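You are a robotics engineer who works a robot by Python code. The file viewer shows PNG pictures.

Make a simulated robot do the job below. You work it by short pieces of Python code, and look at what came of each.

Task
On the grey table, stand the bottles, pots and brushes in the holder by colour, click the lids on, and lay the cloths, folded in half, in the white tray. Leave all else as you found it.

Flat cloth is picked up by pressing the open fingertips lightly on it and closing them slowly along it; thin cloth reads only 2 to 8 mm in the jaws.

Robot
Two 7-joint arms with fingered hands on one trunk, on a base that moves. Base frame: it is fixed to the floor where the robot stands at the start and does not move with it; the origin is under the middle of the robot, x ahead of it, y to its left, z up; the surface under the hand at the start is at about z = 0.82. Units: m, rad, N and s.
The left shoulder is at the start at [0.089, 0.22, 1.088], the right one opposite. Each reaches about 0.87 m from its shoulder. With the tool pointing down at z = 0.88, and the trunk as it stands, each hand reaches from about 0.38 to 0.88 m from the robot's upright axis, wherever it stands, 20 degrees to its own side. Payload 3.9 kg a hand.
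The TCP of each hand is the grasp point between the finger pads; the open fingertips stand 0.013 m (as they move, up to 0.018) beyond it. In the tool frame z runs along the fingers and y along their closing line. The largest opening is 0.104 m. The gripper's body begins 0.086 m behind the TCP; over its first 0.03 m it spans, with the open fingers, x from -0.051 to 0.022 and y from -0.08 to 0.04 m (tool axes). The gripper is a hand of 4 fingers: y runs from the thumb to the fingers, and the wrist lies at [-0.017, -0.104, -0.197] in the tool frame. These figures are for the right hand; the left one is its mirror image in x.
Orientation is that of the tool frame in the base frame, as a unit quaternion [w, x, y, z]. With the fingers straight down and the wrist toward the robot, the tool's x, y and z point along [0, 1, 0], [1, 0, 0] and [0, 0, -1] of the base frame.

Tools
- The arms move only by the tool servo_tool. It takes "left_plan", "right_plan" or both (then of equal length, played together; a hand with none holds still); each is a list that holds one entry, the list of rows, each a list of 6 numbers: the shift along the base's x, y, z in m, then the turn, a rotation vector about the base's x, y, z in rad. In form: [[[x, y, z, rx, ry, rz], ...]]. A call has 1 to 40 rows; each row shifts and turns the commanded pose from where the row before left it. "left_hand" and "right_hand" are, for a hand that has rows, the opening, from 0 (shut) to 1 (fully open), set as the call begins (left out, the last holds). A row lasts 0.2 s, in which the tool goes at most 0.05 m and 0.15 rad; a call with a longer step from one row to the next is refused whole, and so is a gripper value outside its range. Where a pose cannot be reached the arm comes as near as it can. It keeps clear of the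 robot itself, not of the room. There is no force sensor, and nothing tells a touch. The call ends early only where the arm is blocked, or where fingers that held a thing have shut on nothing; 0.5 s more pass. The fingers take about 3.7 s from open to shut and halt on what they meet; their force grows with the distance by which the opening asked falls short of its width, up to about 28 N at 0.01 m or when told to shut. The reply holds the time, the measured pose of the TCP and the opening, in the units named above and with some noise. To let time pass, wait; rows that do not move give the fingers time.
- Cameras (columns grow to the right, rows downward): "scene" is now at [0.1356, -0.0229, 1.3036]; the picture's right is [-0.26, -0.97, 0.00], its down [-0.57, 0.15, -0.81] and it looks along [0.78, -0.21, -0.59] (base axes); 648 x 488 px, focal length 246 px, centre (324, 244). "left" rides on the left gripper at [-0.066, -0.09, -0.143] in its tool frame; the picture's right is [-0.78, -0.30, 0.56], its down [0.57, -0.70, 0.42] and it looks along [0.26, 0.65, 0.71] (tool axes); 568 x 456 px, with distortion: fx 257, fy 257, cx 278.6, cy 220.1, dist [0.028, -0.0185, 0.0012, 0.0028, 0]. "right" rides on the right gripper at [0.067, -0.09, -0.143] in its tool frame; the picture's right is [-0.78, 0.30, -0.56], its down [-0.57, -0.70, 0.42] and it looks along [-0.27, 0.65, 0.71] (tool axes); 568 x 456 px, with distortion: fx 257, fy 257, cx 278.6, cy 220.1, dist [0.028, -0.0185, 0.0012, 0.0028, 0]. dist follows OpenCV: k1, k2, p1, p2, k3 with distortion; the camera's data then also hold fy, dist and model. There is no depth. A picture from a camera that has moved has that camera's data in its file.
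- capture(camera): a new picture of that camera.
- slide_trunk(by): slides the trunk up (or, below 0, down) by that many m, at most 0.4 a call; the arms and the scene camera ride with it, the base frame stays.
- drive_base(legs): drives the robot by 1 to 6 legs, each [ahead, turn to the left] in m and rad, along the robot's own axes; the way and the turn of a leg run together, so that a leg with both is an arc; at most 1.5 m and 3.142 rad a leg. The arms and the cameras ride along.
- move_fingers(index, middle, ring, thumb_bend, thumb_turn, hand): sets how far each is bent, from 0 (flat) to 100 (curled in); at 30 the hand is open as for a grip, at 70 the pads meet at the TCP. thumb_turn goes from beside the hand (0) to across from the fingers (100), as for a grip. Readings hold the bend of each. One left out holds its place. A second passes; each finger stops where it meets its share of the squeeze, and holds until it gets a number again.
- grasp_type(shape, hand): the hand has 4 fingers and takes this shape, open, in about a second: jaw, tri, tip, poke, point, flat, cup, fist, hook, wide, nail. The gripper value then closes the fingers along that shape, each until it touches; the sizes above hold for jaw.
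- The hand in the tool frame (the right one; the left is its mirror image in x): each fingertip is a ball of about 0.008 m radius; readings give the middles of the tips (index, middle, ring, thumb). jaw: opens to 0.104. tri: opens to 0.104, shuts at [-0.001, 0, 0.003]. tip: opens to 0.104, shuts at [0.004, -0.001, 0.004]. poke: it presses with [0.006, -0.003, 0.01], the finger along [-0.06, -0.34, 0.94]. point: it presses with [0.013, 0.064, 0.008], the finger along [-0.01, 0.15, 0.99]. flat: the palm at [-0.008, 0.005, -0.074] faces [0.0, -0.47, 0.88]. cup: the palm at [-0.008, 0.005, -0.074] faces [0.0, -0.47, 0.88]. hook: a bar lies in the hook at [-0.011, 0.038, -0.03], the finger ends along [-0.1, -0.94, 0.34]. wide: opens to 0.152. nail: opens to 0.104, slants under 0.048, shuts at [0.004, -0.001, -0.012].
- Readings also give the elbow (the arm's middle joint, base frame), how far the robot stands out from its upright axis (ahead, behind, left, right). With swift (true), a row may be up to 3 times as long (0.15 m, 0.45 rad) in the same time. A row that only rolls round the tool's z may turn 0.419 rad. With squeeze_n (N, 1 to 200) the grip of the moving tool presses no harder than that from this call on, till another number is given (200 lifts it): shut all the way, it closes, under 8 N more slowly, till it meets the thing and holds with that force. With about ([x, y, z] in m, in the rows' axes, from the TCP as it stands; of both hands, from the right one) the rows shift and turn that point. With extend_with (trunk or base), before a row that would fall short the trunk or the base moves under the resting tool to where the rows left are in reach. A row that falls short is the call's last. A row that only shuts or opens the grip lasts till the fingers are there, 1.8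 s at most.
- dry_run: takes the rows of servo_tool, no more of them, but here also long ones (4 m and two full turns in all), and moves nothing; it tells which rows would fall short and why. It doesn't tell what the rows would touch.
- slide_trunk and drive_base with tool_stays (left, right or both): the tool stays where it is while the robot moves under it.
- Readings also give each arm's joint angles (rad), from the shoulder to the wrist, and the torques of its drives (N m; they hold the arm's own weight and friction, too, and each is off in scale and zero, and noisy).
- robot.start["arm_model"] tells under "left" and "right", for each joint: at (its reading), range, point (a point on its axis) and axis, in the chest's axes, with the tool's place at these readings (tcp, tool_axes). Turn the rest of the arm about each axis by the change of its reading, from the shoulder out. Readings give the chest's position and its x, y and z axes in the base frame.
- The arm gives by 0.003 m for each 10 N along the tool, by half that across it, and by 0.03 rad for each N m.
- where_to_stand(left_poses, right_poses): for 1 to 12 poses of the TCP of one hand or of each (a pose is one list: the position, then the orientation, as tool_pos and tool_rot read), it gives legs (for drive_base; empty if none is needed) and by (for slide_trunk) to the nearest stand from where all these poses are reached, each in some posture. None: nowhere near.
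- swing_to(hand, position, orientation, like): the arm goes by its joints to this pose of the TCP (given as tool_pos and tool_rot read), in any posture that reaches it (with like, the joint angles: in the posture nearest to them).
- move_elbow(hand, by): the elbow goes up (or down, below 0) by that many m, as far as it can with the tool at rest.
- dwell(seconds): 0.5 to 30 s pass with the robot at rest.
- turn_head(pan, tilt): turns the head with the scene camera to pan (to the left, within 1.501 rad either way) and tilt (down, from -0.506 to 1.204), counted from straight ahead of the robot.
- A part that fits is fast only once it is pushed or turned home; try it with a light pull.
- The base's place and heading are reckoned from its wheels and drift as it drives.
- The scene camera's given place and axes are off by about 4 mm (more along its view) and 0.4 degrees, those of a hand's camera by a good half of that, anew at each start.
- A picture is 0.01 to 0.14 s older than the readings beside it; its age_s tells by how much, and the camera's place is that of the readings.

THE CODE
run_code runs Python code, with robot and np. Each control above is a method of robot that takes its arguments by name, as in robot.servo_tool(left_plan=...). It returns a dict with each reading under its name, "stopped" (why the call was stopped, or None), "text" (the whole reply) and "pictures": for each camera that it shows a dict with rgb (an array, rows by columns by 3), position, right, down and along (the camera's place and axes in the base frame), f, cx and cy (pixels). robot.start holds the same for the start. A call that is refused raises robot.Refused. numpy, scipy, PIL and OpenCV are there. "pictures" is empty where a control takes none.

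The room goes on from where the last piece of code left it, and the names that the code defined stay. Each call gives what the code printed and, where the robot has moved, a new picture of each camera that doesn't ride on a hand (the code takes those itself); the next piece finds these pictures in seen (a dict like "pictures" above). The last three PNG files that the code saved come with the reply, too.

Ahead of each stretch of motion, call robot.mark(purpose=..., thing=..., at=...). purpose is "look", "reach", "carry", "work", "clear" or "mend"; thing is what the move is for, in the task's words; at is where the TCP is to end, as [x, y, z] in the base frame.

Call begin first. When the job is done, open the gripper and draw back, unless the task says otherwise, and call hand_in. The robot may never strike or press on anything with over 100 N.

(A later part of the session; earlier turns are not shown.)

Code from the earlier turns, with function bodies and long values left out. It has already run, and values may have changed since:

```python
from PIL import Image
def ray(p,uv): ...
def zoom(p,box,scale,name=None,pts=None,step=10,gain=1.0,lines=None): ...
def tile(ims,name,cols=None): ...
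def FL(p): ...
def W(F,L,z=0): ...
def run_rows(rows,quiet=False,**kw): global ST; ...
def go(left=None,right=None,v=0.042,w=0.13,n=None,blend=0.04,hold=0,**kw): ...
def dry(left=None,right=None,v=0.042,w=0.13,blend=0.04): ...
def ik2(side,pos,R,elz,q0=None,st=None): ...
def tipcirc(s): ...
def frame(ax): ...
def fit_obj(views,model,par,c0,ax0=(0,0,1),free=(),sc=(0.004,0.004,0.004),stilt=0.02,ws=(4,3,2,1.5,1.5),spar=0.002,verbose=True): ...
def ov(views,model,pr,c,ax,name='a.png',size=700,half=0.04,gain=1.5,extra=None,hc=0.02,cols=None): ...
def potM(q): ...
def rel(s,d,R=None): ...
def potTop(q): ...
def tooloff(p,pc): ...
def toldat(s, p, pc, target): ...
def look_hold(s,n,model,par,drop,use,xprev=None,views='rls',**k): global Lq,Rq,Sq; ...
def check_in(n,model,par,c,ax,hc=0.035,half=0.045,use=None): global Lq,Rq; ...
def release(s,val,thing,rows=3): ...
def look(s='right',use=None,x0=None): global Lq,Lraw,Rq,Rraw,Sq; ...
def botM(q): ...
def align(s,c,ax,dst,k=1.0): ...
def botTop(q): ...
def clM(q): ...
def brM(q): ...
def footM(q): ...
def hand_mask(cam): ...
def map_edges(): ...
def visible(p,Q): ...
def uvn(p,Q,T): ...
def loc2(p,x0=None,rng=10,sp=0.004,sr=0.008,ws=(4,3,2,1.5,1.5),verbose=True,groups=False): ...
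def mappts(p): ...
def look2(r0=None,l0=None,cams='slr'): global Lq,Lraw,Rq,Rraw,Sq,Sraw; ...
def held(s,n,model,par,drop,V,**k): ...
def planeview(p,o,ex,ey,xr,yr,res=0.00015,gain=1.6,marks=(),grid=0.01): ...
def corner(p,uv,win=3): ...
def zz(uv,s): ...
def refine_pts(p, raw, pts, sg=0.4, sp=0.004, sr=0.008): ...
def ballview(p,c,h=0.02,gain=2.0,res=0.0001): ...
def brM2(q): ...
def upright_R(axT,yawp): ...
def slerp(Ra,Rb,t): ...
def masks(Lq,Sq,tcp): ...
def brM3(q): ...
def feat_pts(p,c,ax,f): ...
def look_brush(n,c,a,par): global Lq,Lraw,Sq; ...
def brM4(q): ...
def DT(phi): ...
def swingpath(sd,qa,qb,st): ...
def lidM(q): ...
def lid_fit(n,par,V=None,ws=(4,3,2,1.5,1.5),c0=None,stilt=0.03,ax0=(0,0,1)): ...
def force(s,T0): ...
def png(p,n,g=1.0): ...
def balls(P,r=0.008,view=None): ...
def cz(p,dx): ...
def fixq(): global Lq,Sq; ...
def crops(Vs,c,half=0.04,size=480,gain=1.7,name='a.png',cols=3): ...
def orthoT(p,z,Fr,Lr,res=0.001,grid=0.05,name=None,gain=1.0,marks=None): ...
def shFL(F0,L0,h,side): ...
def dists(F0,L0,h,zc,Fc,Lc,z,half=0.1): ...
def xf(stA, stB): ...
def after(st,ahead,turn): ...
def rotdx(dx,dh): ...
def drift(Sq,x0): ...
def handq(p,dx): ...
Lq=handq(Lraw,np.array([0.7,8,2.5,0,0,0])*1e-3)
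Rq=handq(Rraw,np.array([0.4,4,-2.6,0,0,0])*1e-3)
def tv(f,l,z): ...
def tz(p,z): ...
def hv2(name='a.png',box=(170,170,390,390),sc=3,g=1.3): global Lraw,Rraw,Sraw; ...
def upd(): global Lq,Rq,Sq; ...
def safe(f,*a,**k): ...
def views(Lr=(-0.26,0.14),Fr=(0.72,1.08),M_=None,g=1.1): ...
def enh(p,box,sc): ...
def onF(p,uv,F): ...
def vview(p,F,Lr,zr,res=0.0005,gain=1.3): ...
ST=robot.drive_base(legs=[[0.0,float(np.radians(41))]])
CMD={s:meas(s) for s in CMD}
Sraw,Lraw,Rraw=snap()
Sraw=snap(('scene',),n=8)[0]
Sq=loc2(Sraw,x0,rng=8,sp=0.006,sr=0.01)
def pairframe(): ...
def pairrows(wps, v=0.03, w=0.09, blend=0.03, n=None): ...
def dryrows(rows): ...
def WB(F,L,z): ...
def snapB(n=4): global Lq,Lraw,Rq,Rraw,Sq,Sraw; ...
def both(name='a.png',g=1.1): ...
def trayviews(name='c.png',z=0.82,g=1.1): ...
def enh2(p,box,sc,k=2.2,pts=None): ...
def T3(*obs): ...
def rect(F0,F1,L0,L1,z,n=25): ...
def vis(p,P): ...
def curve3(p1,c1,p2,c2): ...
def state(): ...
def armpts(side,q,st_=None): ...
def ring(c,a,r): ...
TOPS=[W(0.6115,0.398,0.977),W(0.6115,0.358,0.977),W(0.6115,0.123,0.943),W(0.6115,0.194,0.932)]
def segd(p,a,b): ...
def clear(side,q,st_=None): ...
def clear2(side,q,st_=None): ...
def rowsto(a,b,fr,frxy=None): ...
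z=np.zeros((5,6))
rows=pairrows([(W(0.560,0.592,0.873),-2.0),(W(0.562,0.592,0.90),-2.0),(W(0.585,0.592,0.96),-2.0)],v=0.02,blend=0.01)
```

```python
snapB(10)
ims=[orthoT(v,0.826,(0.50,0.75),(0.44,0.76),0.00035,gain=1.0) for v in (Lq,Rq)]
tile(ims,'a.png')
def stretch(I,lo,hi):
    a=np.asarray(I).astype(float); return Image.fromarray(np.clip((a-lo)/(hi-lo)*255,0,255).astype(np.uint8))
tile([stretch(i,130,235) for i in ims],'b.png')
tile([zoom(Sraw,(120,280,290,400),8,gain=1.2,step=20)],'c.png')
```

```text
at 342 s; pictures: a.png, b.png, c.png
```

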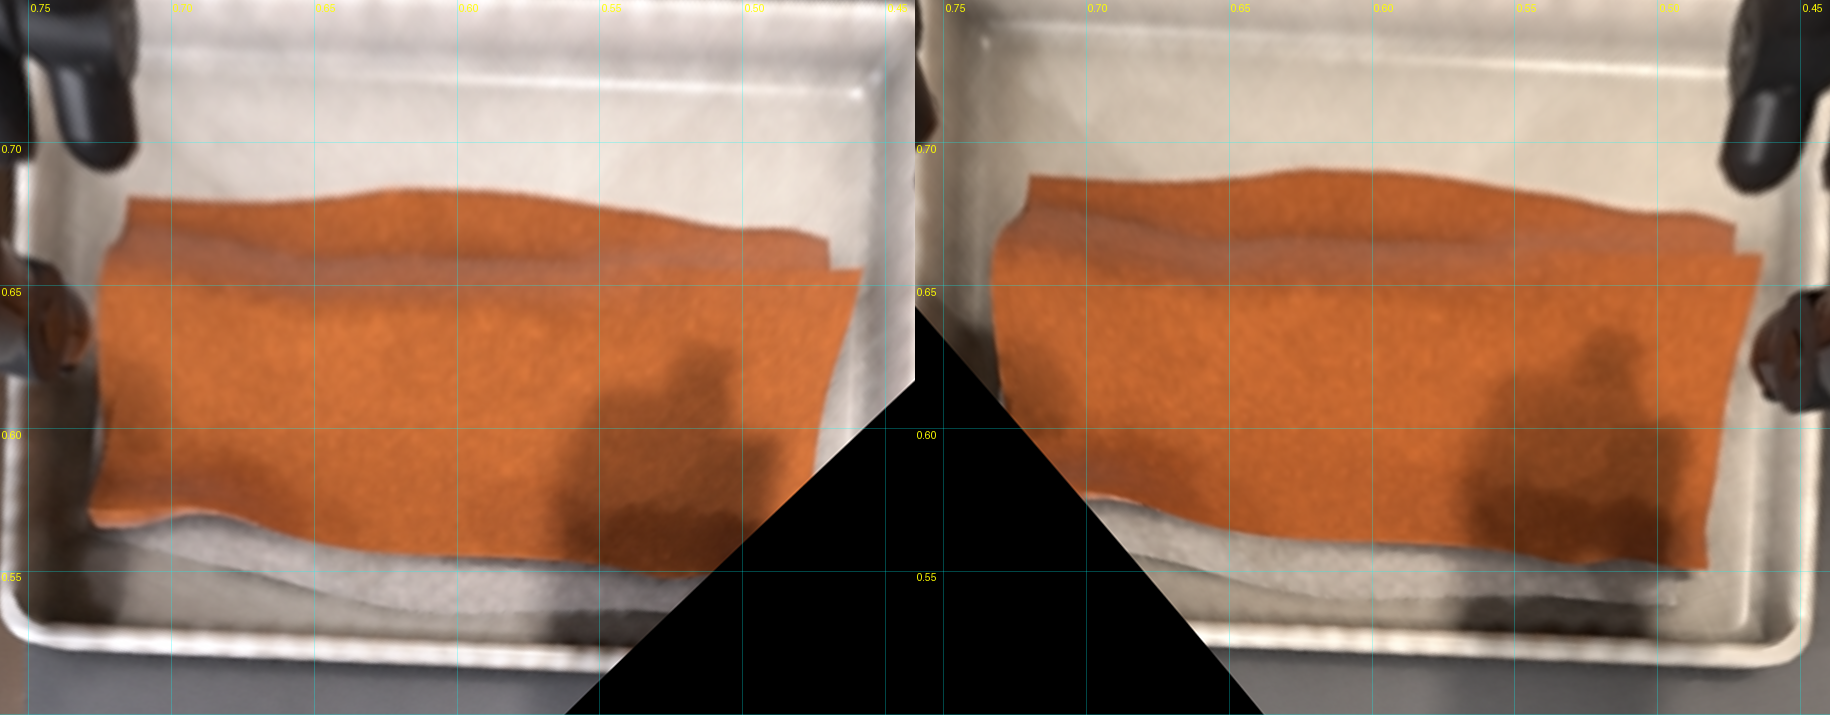

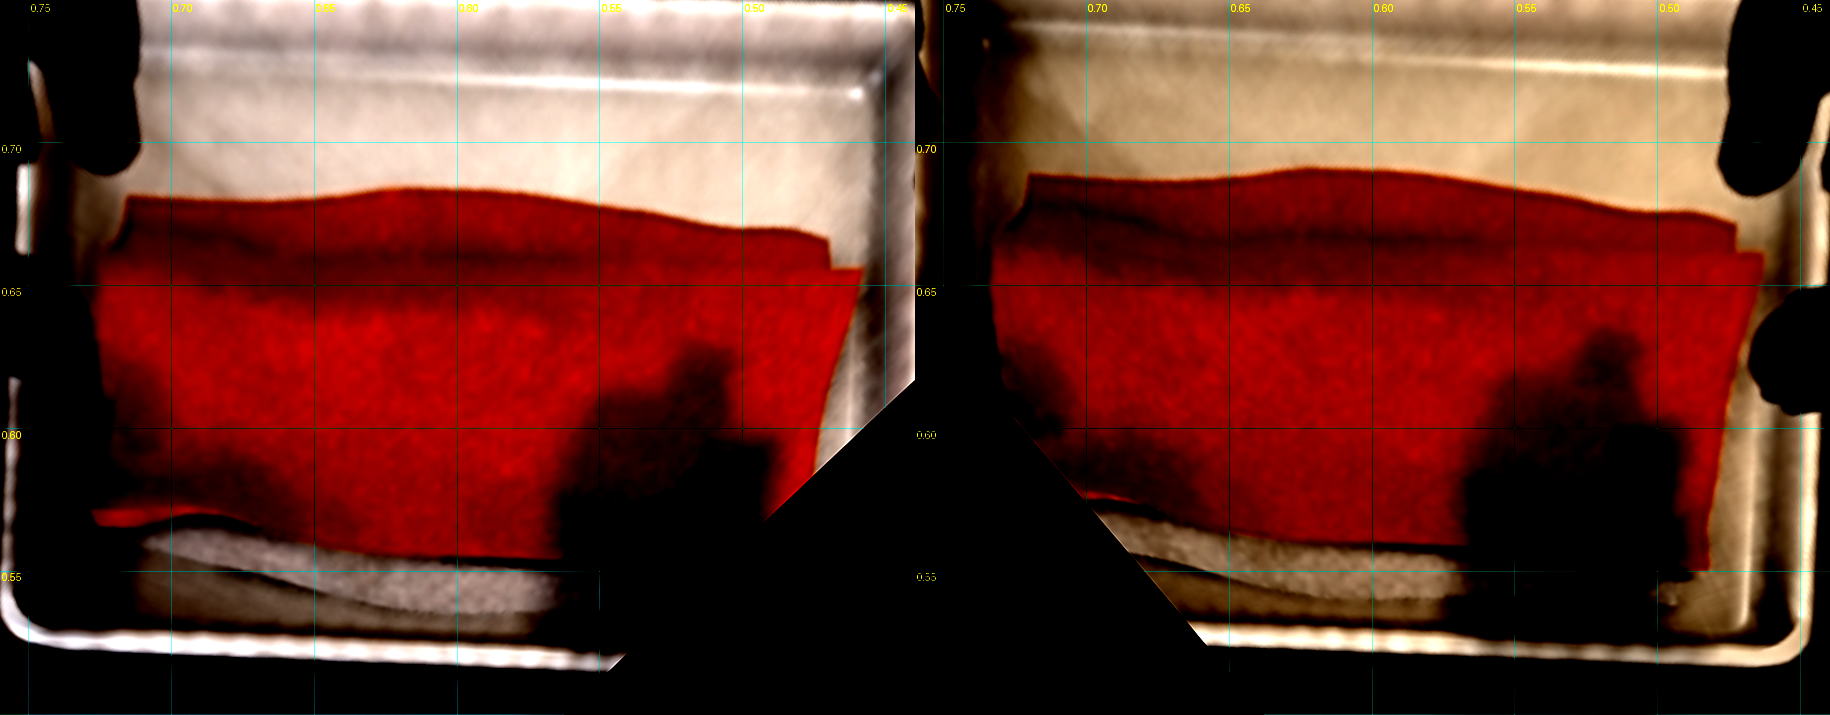

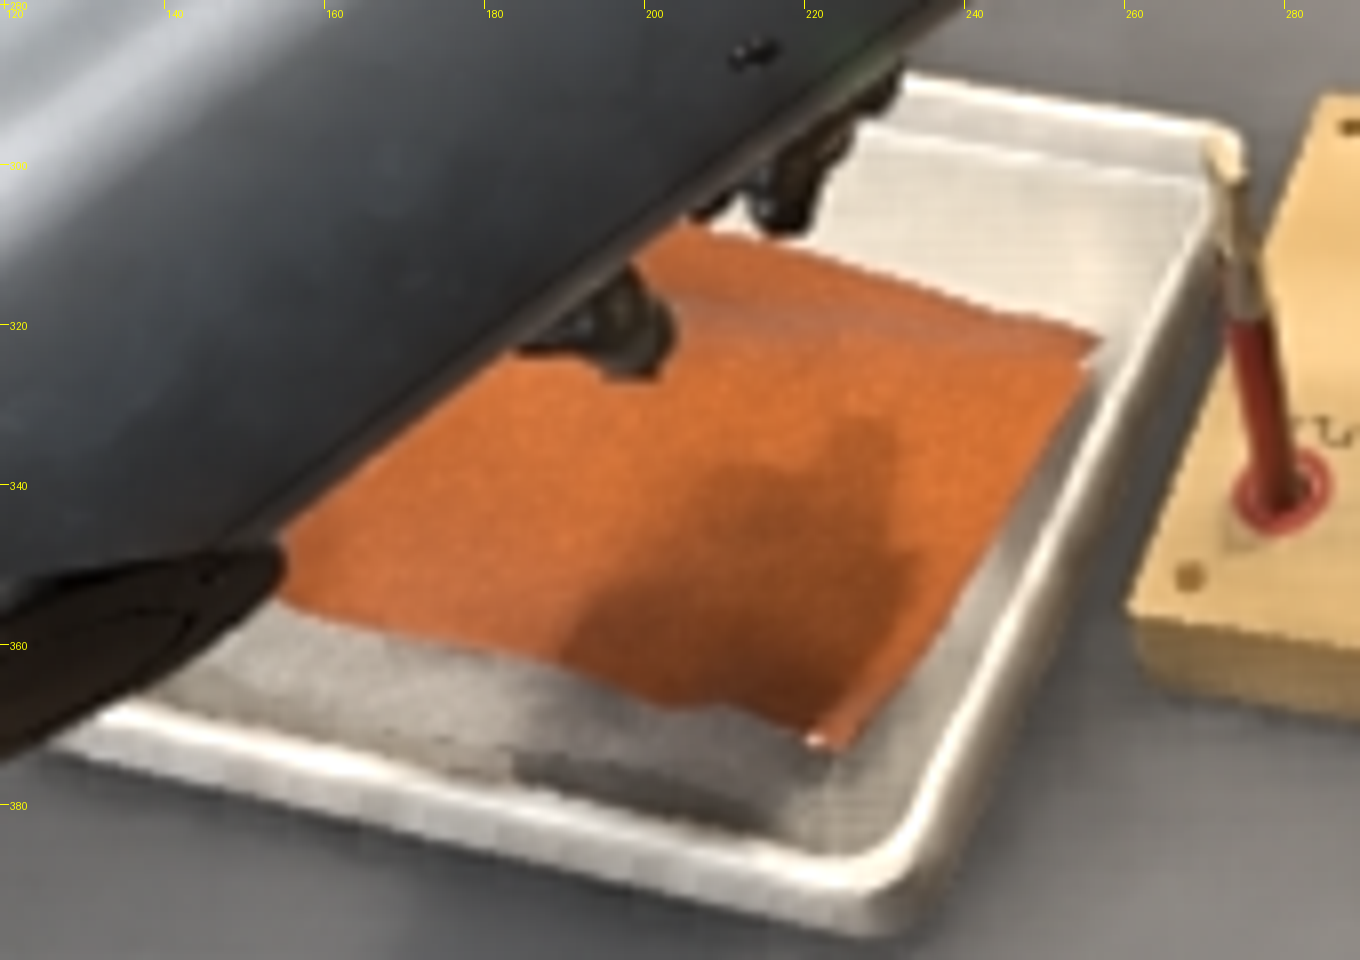

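```python
L_=[(W(0.70,0.672,1.005),None),(W(0.79,0.63,1.01),None),(W(0.88,0.50,1.0),None),(W(0.912,0.34,0.94),None),(W(0.915,0.320,0.875),None)]
R_=[(W(0.695,0.492,1.01),None),(W(0.783,0.449,1.015),None),(W(0.872,0.319,1.005),None),(W(0.903,0.159,0.945),None),(W(0.906,0.139,0.88),None)]
dry(left=L_,right=R_)
I=orthoT(Sq,0.816,(0.72,1.08),(0.05,0.42),0.0005,gain=1.2,marks=[(1.03,0.352),(1.02,0.105),(0.77,0.122),(0.78,0.37)]); I.save('a.png')
```

```text
17 rows: every row is in reach
left fingertips at the last pose, as now bent (base frame): [[0.983, -0.015, 0.871], [0.991, 0.003, 0.871], [0.975, 0.03, 0.929], [0.951, 0.007, 0.872]]
right fingertips at the last pose, as now bent (base frame): [[0.921, -0.168, 0.877], [0.914, -0.186, 0.877], [0.883, -0.194, 0.935], [0.884, -0.162, 0.878]]
at 342 s; pictures: scene, a.png
```

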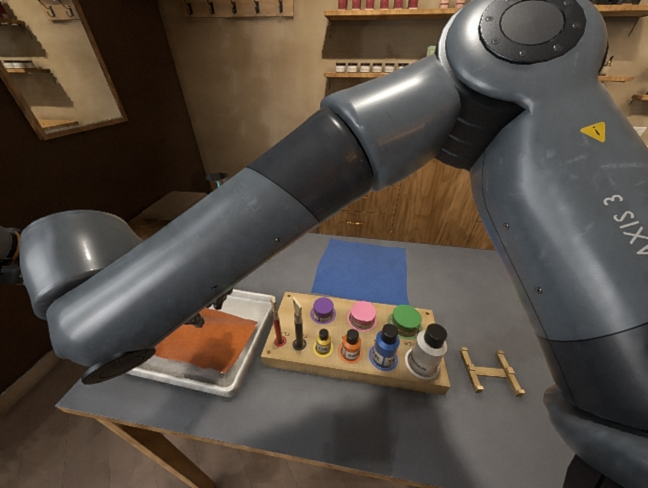

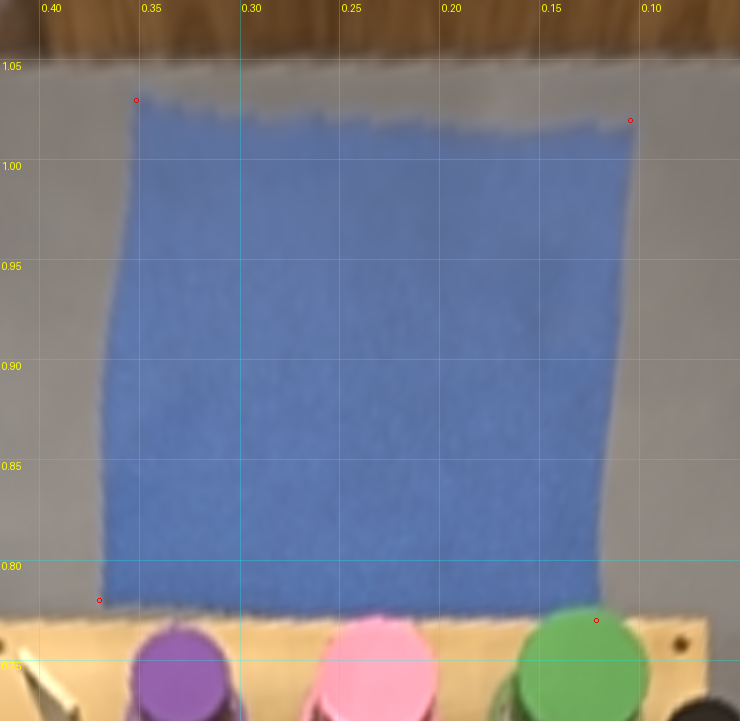

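```python
robot.mark(purpose="reach",thing="blue cloth",at=W(0.915,0.328,0.875).tolist())
safe(go,left=[(W(0.68,0.675,1.0),None),(W(0.765,0.65,1.01),None)],right=[(W(0.674,0.495,1.005),None),(W(0.758,0.465,1.015),None)],left_hand=0.46,right_hand=0.46)
snapB(8); both('b.png'); trayviews('a.png',z=0.828)
```

```text
left [0.9371 0.3596 1.0099] err mm [-0.1 -0.  -0.1] rot [ 0.001 -0.002  0.004] gap 0.0474 q [ 1.69  1.18 -1.45  1.66  1.62 -0.96  0.44] elbow [0.53 0.58 1.19]
right [0.8694 0.1877 1.0158] err mm [0.1 0.3 0.8] rot [-0.003  0.001  0.005] gap 0.0464 q [ 2.14  0.79 -1.78  1.82  1.52 -1.39  1.87] elbow [ 0.61 -0.1   1.27]
t 343.8 stopped None chest z 1.0763
at 344 s; pictures: scene, b.png, a.png
```

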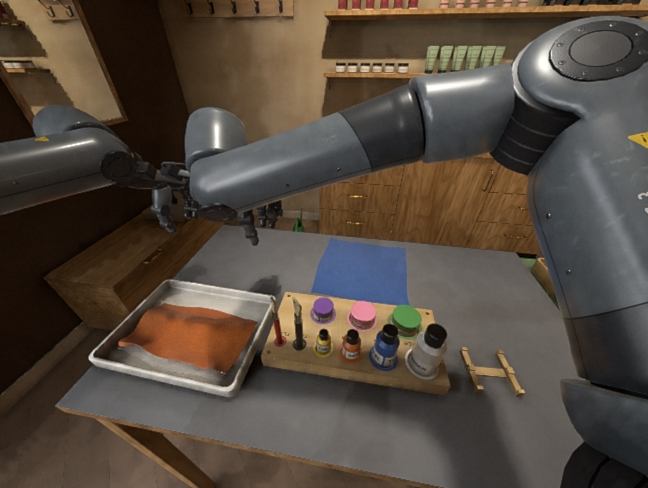

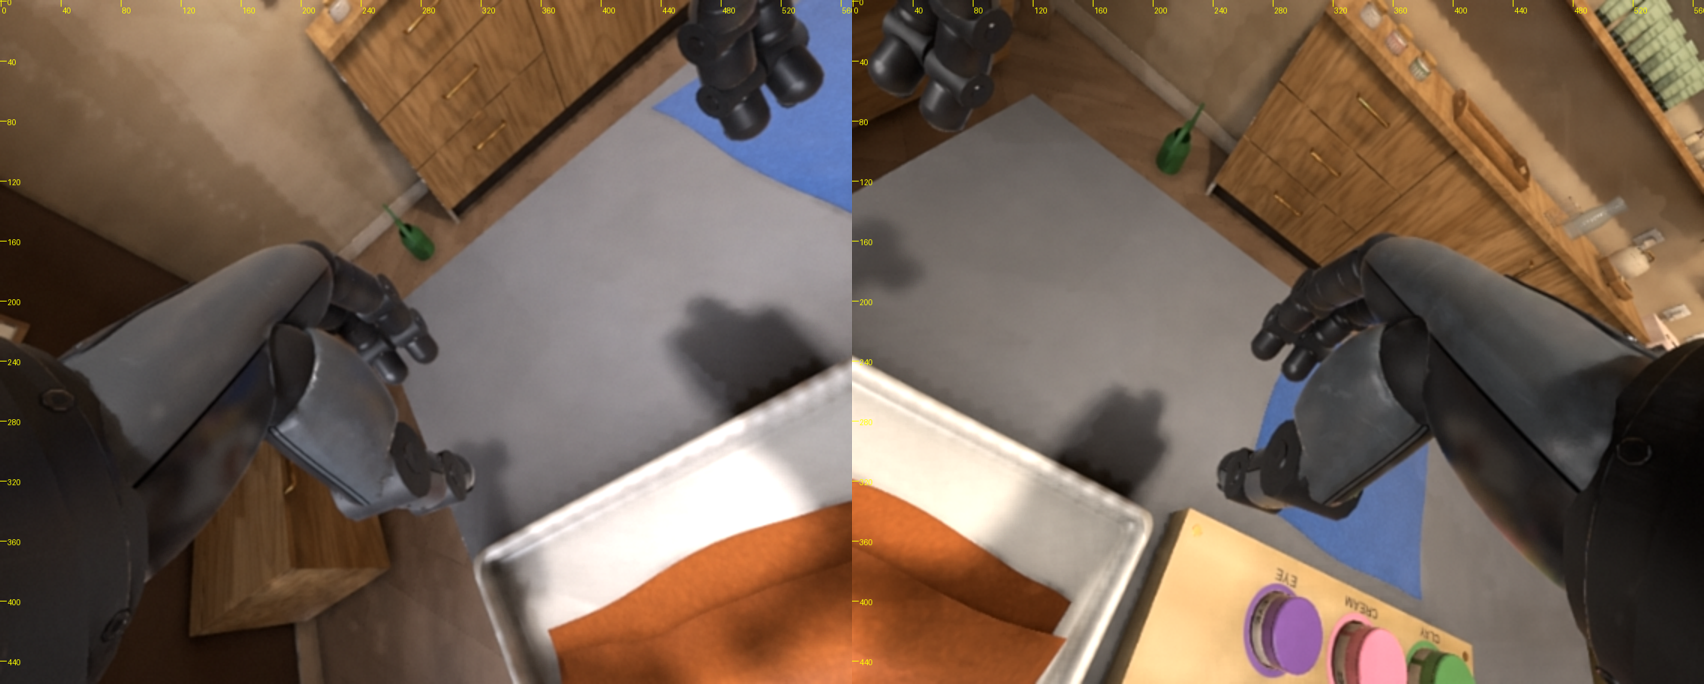

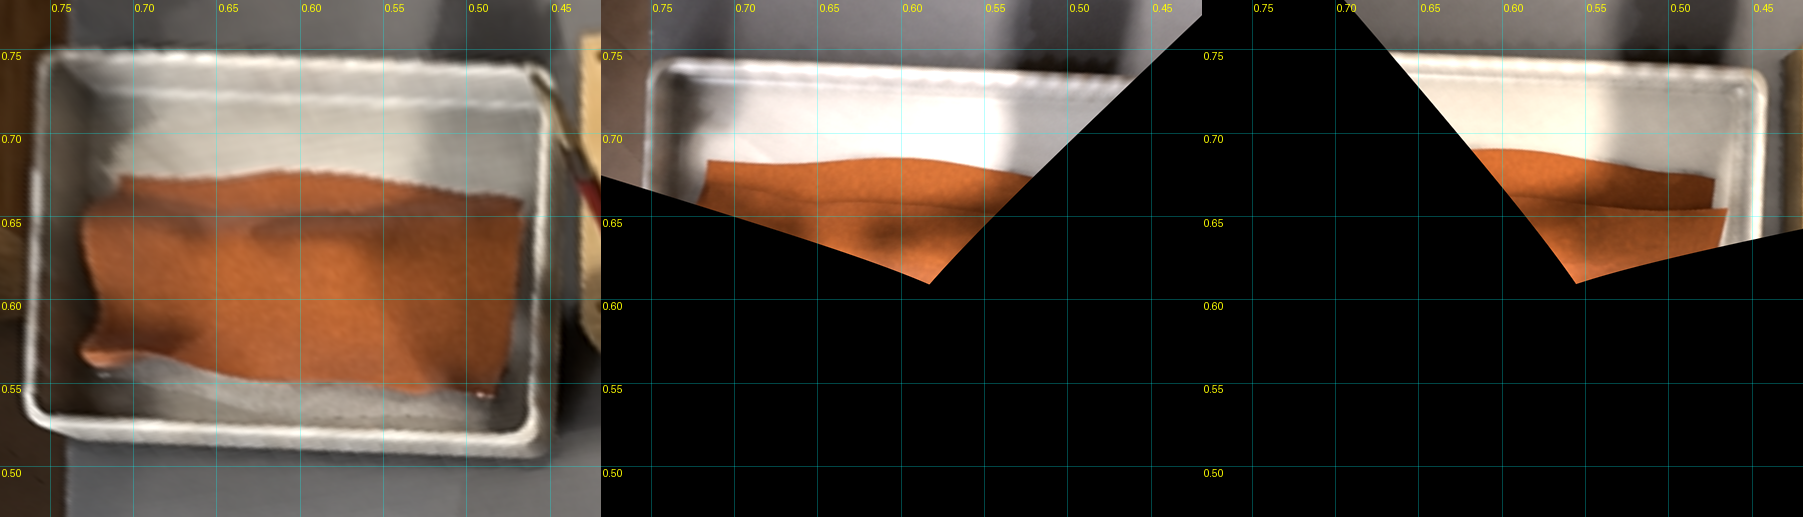

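```python
snapB(12)
tile([zoom(Sraw,(100,280,280,390),10,gain=1.3,step=10)],'a.png')
tile([zoom(Lraw,(340,320,568,456),4,gain=1.3,step=20),zoom(Rraw,(0,310,200,456),4,gain=1.5,step=20)],'b.png')
```

```text
at 344 s; pictures: a.png, b.png
```

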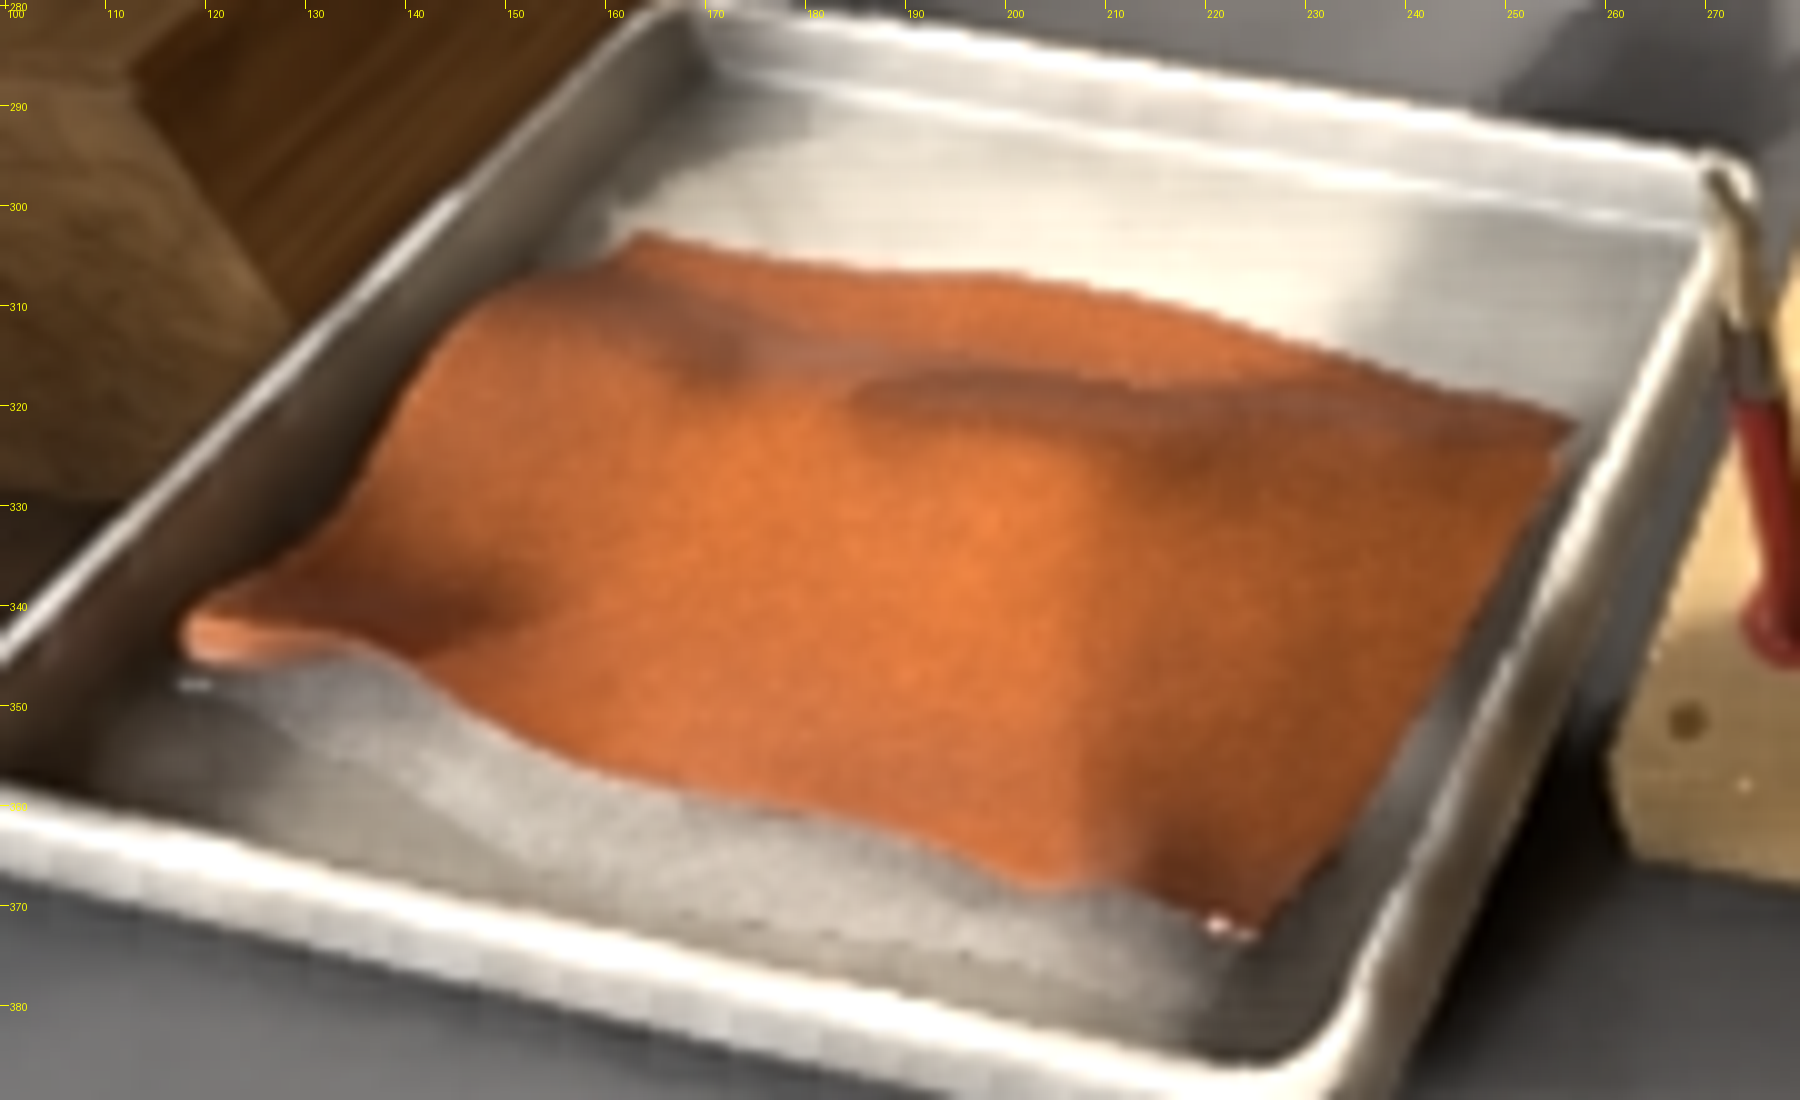

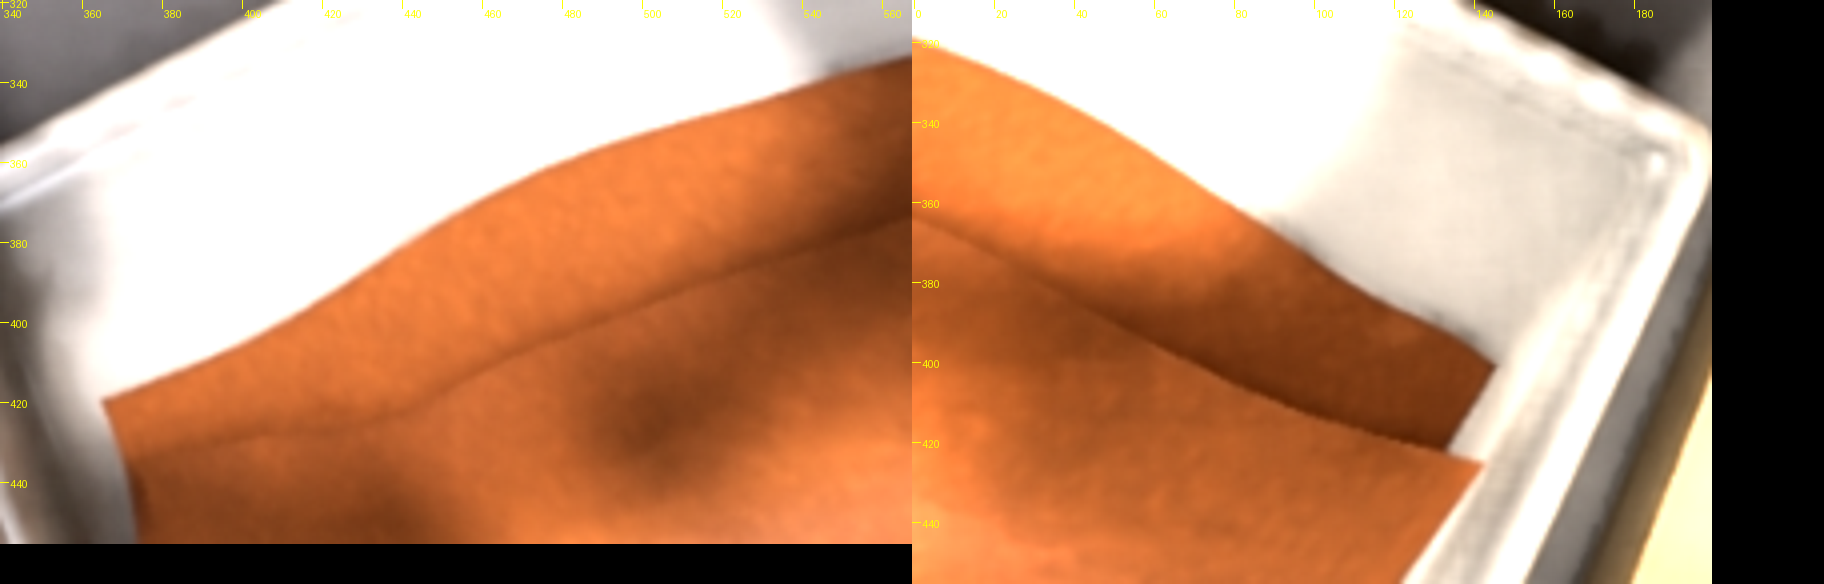

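```python
print('top right',T3((Rq,(142,425)),(Sq,(257.3,322))))
print('bottom right',T3((Rq,(145,401)),(Sq,(255,324))), T3((Rq,(145,401)),(Sq,(257.3,322))))
print('bottom left',T3((Lq,(365,419.5)),(Sq,(163.3,302.5))))
for z in (0.82,0.83,0.84,0.85):
    out=[]
    for uv in ((118,342),(146,311),(200,322),(164,299),(254,316),(225,373)):
        d=ray(Sq,np.array(uv,float)); P=Sq['position']+d*(z-Sq['position'][2])/d[2]; out.append(FL(P).round(3).tolist())
    print(z,out)
print('tray corner', T3((Rq,(186,350)),(Sq,(269,303))))
```

```text
top right [0.6563 0.4656 0.8315 0.0011]
bottom right [0.6691 0.4734 0.8104 0.0051] [0.6713 0.4714 0.8124 0.0019]
bottom left [0.6847 0.7208 0.8145 0.    ]
0.82 [[0.57, 0.738], [0.651, 0.739], [0.644, 0.597], [0.691, 0.721], [0.679, 0.483], [0.546, 0.488]]
0.83 [[0.566, 0.729], [0.645, 0.729], [0.637, 0.59], [0.684, 0.712], [0.672, 0.479], [0.542, 0.483]]
0.84 [[0.561, 0.719], [0.638, 0.719], [0.631, 0.584], [0.677, 0.703], [0.665, 0.474], [0.538, 0.479]]
0.85 [[0.556, 0.709], [0.632, 0.709], [0.625, 0.577], [0.669, 0.693], [0.658, 0.47], [0.534, 0.475]]
tray corner [0.7239 0.4586 0.8219 0.0039]
at 344 s; pictures: none, as the robot has not moved
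```

```python
safe(go,left=[(W(0.86,0.55,1.0),None),(W(0.905,0.39,0.965),None),(W(0.914,0.335,0.925),None)],right=[(W(0.853,0.36,1.005),None),(W(0.897,0.2,0.97),None),(W(0.906,0.143,0.93),None)])
for s in CMD: print(s,clear2(s,np.array(ST[s+'_joint angles'])))
snapB(6); both('b.png')
mk=[tuple(FL(CMD[s][0])) for s in CMD]
ims=[orthoT(v,0.816,(0.72,1.08),(0.06,0.42),0.0006,gain=1.1,marks=mk) for v in (Sq,Lq,Rq)]
tile(ims,'a.png')
```

```text
left [0.9738 0.0141 0.925 ] err mm [0.4 1.  0. ] rot [ 0.003 -0.001  0.002] gap 0.0474 q [ 1.78  0.15 -1.56  0.92  1.44 -0.92  0.79] elbow [0.63 0.31 1.14]
right [ 0.9022 -0.1648  0.9308] err mm [0.  0.6 0.8] rot [-0.002  0.003 -0.004] gap 0.0464 q [ 1.95  1.62 -2.1   2.04  1.14 -1.    1.42] elbow [ 0.5  -0.3   1.21]
t 346.6 stopped None chest z 1.0768
left [0.105 0.098 0.143 0.141 0.162 0.197]
right [0.227 0.149 0.137 0.28  0.226 0.213]
at 347 s; pictures: scene, b.png, a.png
```

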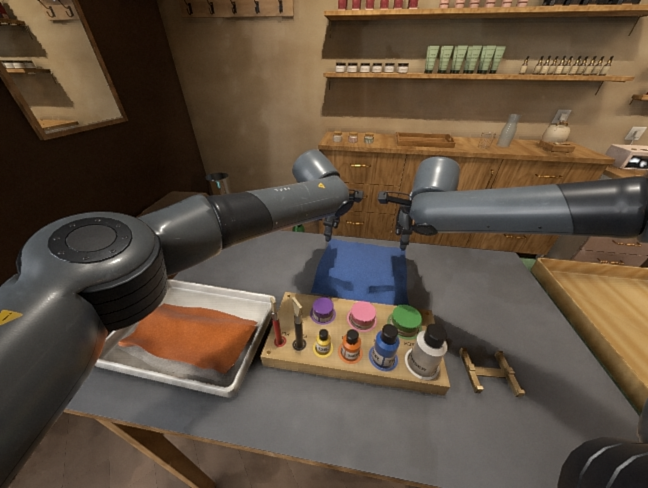

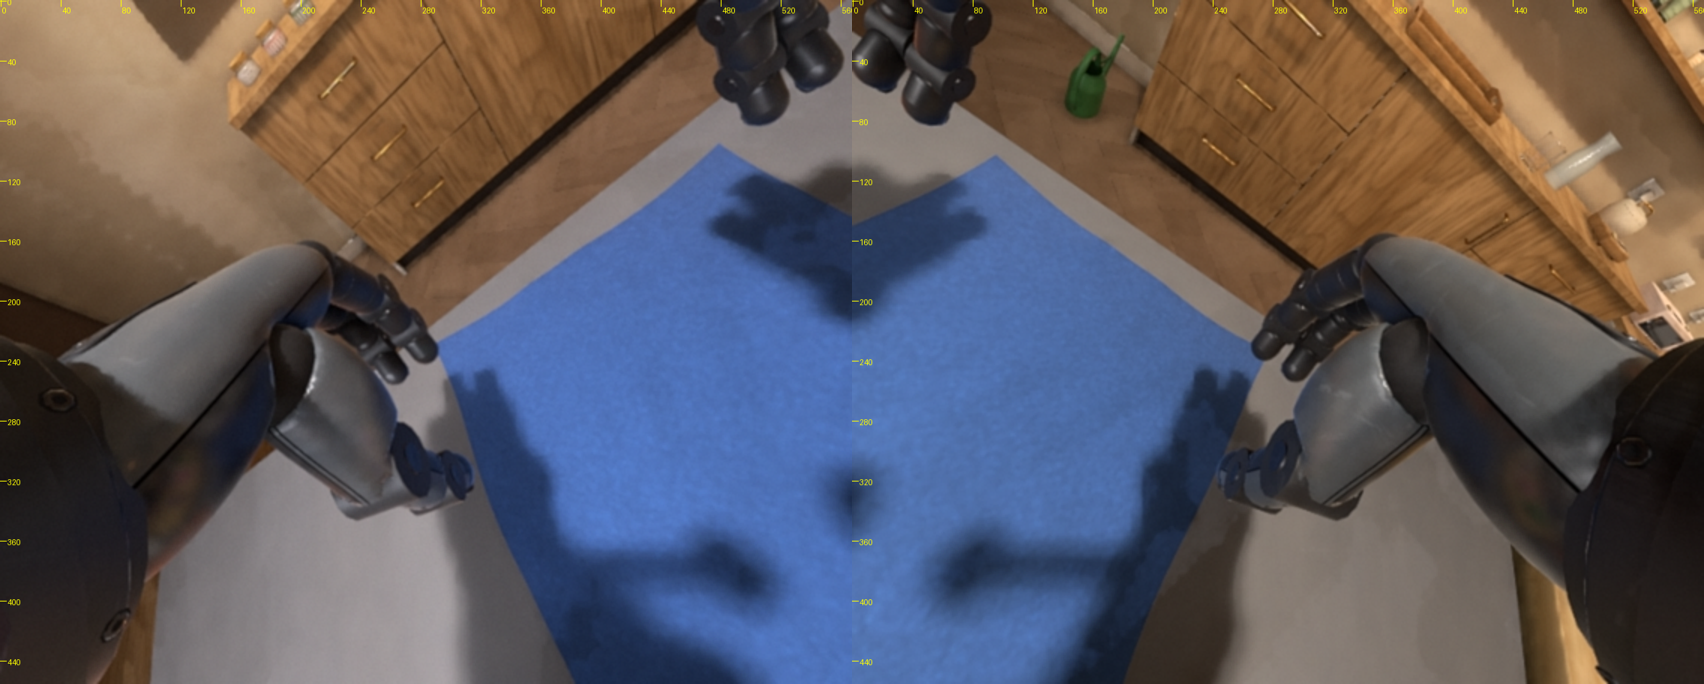

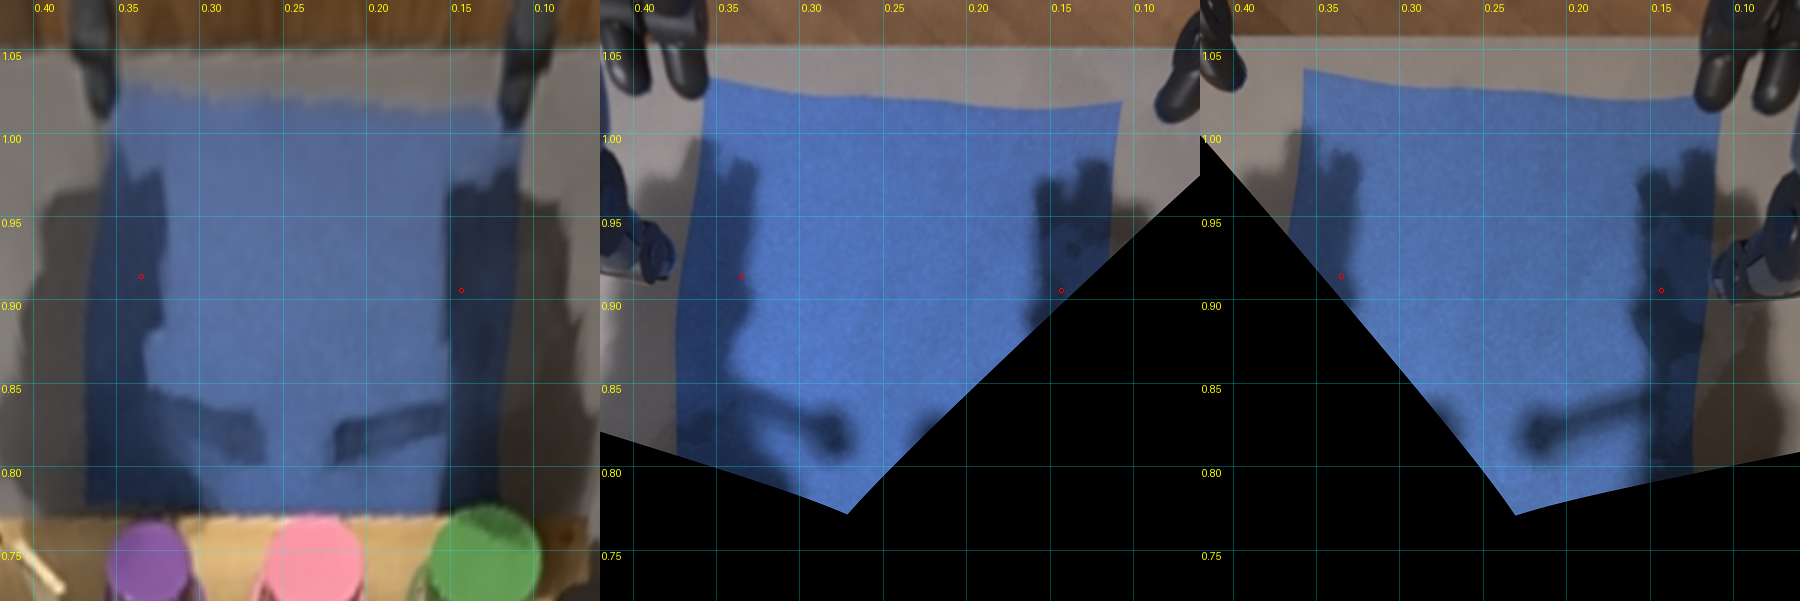

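```python
l1,r1=W(0.914,0.326,0.8287),W(0.901,0.144,0.8346)
q0=np.array(ST['left_joint angles'])
for elz in (1.06,1.08,1.10,1.13,1.16):
    q,e,mg,el=ik2('left',l1,CMD['left'][1],elz,q0)
    print(elz,q.round(2),round(e,4),round(mg,2),FL(el).round(3),el[2].round(3),clear2('left',q))
q0=np.array(ST['right_joint angles'])
for elz in (1.13,1.16):
    q,e,mg,el=ik2('right',r1,CMD['right'][1],elz,q0)
    print(elz,q.round(2),round(e,4),round(mg,2),FL(el).round(3),el[2].round(3),clear2('right',q))
print([ (FL(t).round(3).tolist(),round(t[2],3)) for t in TOPS])
```

```text
1.06 [ 1.54  0.03 -1.44  0.82  1.13 -0.89  0.81] 0.0 0.43 [0.489 0.488] 1.06 [0.022 0.011 0.112 0.096 0.108 0.156]
1.08 [ 1.62  0.04 -1.6   0.83  1.29 -0.82  0.85] 0.0 0.45 [0.491 0.487] 1.08 [0.035 0.022 0.109 0.104 0.117 0.156]
1.1 [ 1.71  0.04 -1.77  0.84  1.46 -0.74  0.88] 0.0 0.44 [0.492 0.48 ] 1.1 [0.047 0.033 0.107 0.112 0.125 0.156]
1.13 [ 1.87 -0.03 -2.07  0.83  1.84 -0.59  0.86] 0.0 0.38 [0.49  0.452] 1.13 [0.066 0.048 0.109 0.125 0.138 0.156]
1.16 [ 1.97 -0.13 -2.32  0.77  2.26 -0.51  0.71] 0.0 0.25 [0.486 0.419] 1.139 [0.077 0.055 0.118 0.129 0.142 0.156]
1.13 [ 1.19  1.57 -1.5   2.02  0.86 -1.01  1.52] 0.0 0.49 [ 0.584 -0.13 ] 1.13 [0.171 0.084 0.077 0.24  0.201 0.155]
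1.16 [ 1.52  1.57 -1.87  2.02  0.87 -0.92  1.59] 0.0 0.49 [ 0.587 -0.119] 1.16 [0.181 0.086 0.076 0.251 0.208 0.155]
[([0.611, 0.398], np.float64(0.977)), ([0.611, 0.358], np.float64(0.977)), ([0.611, 0.123], np.float64(0.943)), ([0.612, 0.194], np.float64(0.932))]
at 347 s; pictures: none, as the robot has not moved
```

```python
robot.mark(purpose="reach",thing="blue cloth",at=l1.tolist())
l0,r0=CMD['left'][0].copy(),CMD['right'][0].copy()
lm,rm=l1+[0,0,0.018],r1+[0,0,0.018]
fr=np.array([0.22,0.5,0.78,1.0]); fxy=np.array([0.35,0.7,1,1])
safe(run_rows,{'left':rowsto(l0,lm,fr,fxy),'right':rowsto(r0,rm,fr,fxy)})
c=clear2('left',np.array(ST['left_joint angles'])); print(c); state()
if c.min()>0.03:
    fr=np.array([0.4,0.7,0.88,1.0])
    safe(run_rows,{'left':rowsto(lm,l1+[0,0,0.0005],fr),'right':rowsto(rm,r1+[0,0,0.0005],fr)})
    print(clear2('left',np.array(ST['left_joint angles']))); state()
snapB(4); both('b.png')
tile([zoom(Lraw,(220,180,340,360),4,gain=1.8,step=20),zoom(Rraw,(0,0,120,180),4,gain=1.8,step=20),zoom(Rraw,(220,180,340,360),4,gain=1.8,step=20),zoom(Lraw,(448,0,568,180),4,gain=1.8,step=20)],'a.png')
```

```text
left [0.9706 0.0052 0.8471] err mm [0.2 0.6 0.4] rot [ 0.001 -0.002 -0.001] gap 0.0474 q [ 1.67  0.07 -1.62  0.87  1.34 -0.82  0.86] elbow [0.63 0.3  1.1 ]
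right [ 0.8983 -0.1626  0.8527] err mm [0.5 0.2 0.1] rot [-0.005  0.004 -0.001] gap 0.0464 q [ 1.81  1.55 -2.16  2.03  0.94 -0.88  1.61] elbow [ 0.52 -0.3   1.19]
t 347.9 stopped None chest z 1.0769
[0.051 0.039 0.111 0.113 0.127 0.161]
left [-3.3  4.3  7.9] 0.0474 [52.0, 52.0, 95.0, 53.0, 100.0] [[-0.0095, 0.0322, 0.0044], [0.0112, 0.0316, 0.0036], [0.0, -0.0329, 0.0027]]
right [11.7  8.2 -7.5] 0.0464 [51.0, 52.0, 95.0, 53.0, 100.0] [[0.0103, 0.0333, 0.0037], [-0.0111, 0.0326, 0.0042], [0.0, -0.0333, 0.0032]]
left [0.971  0.0048 0.8301] err mm [0.6 0.2 0.9] rot [ 0.002 -0.003 -0.001] gap 0.047 q [ 1.66  0.05 -1.66  0.84  1.35 -0.79  0.86] elbow [0.62 0.3  1.09]
right [ 0.8975 -0.1629  0.8361] err mm [-0.3 -0.1  1. ] rot [-0.002  0.003 -0.003] gap 0.0464 q [ 1.72  1.54 -2.11  2.02  0.89 -0.87  1.63] elbow [ 0.52 -0.3   1.18]
t 349.1 stopped None chest z 1.0765
[0.041 0.027 0.109 0.107 0.12  0.156]
left [-0.2  1.9  5.2] 0.047 [52.0, 52.0, 95.0, 53.0, 100.0] [[-0.01, 0.031, 0.0044], [0.0112, 0.0316, 0.0036], [0.0, -0.0329, 0.0027]]
right [12.5  8.3 -8.7] 0.0464 [51.0, 52.0, 95.0, 53.0, 100.0] [[0.0103, 0.0333, 0.0037], [-0.0111, 0.0326, 0.0042], [0.0, -0.0333, 0.0032]]
at 349 s; pictures: scene, b.png, a.png
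```

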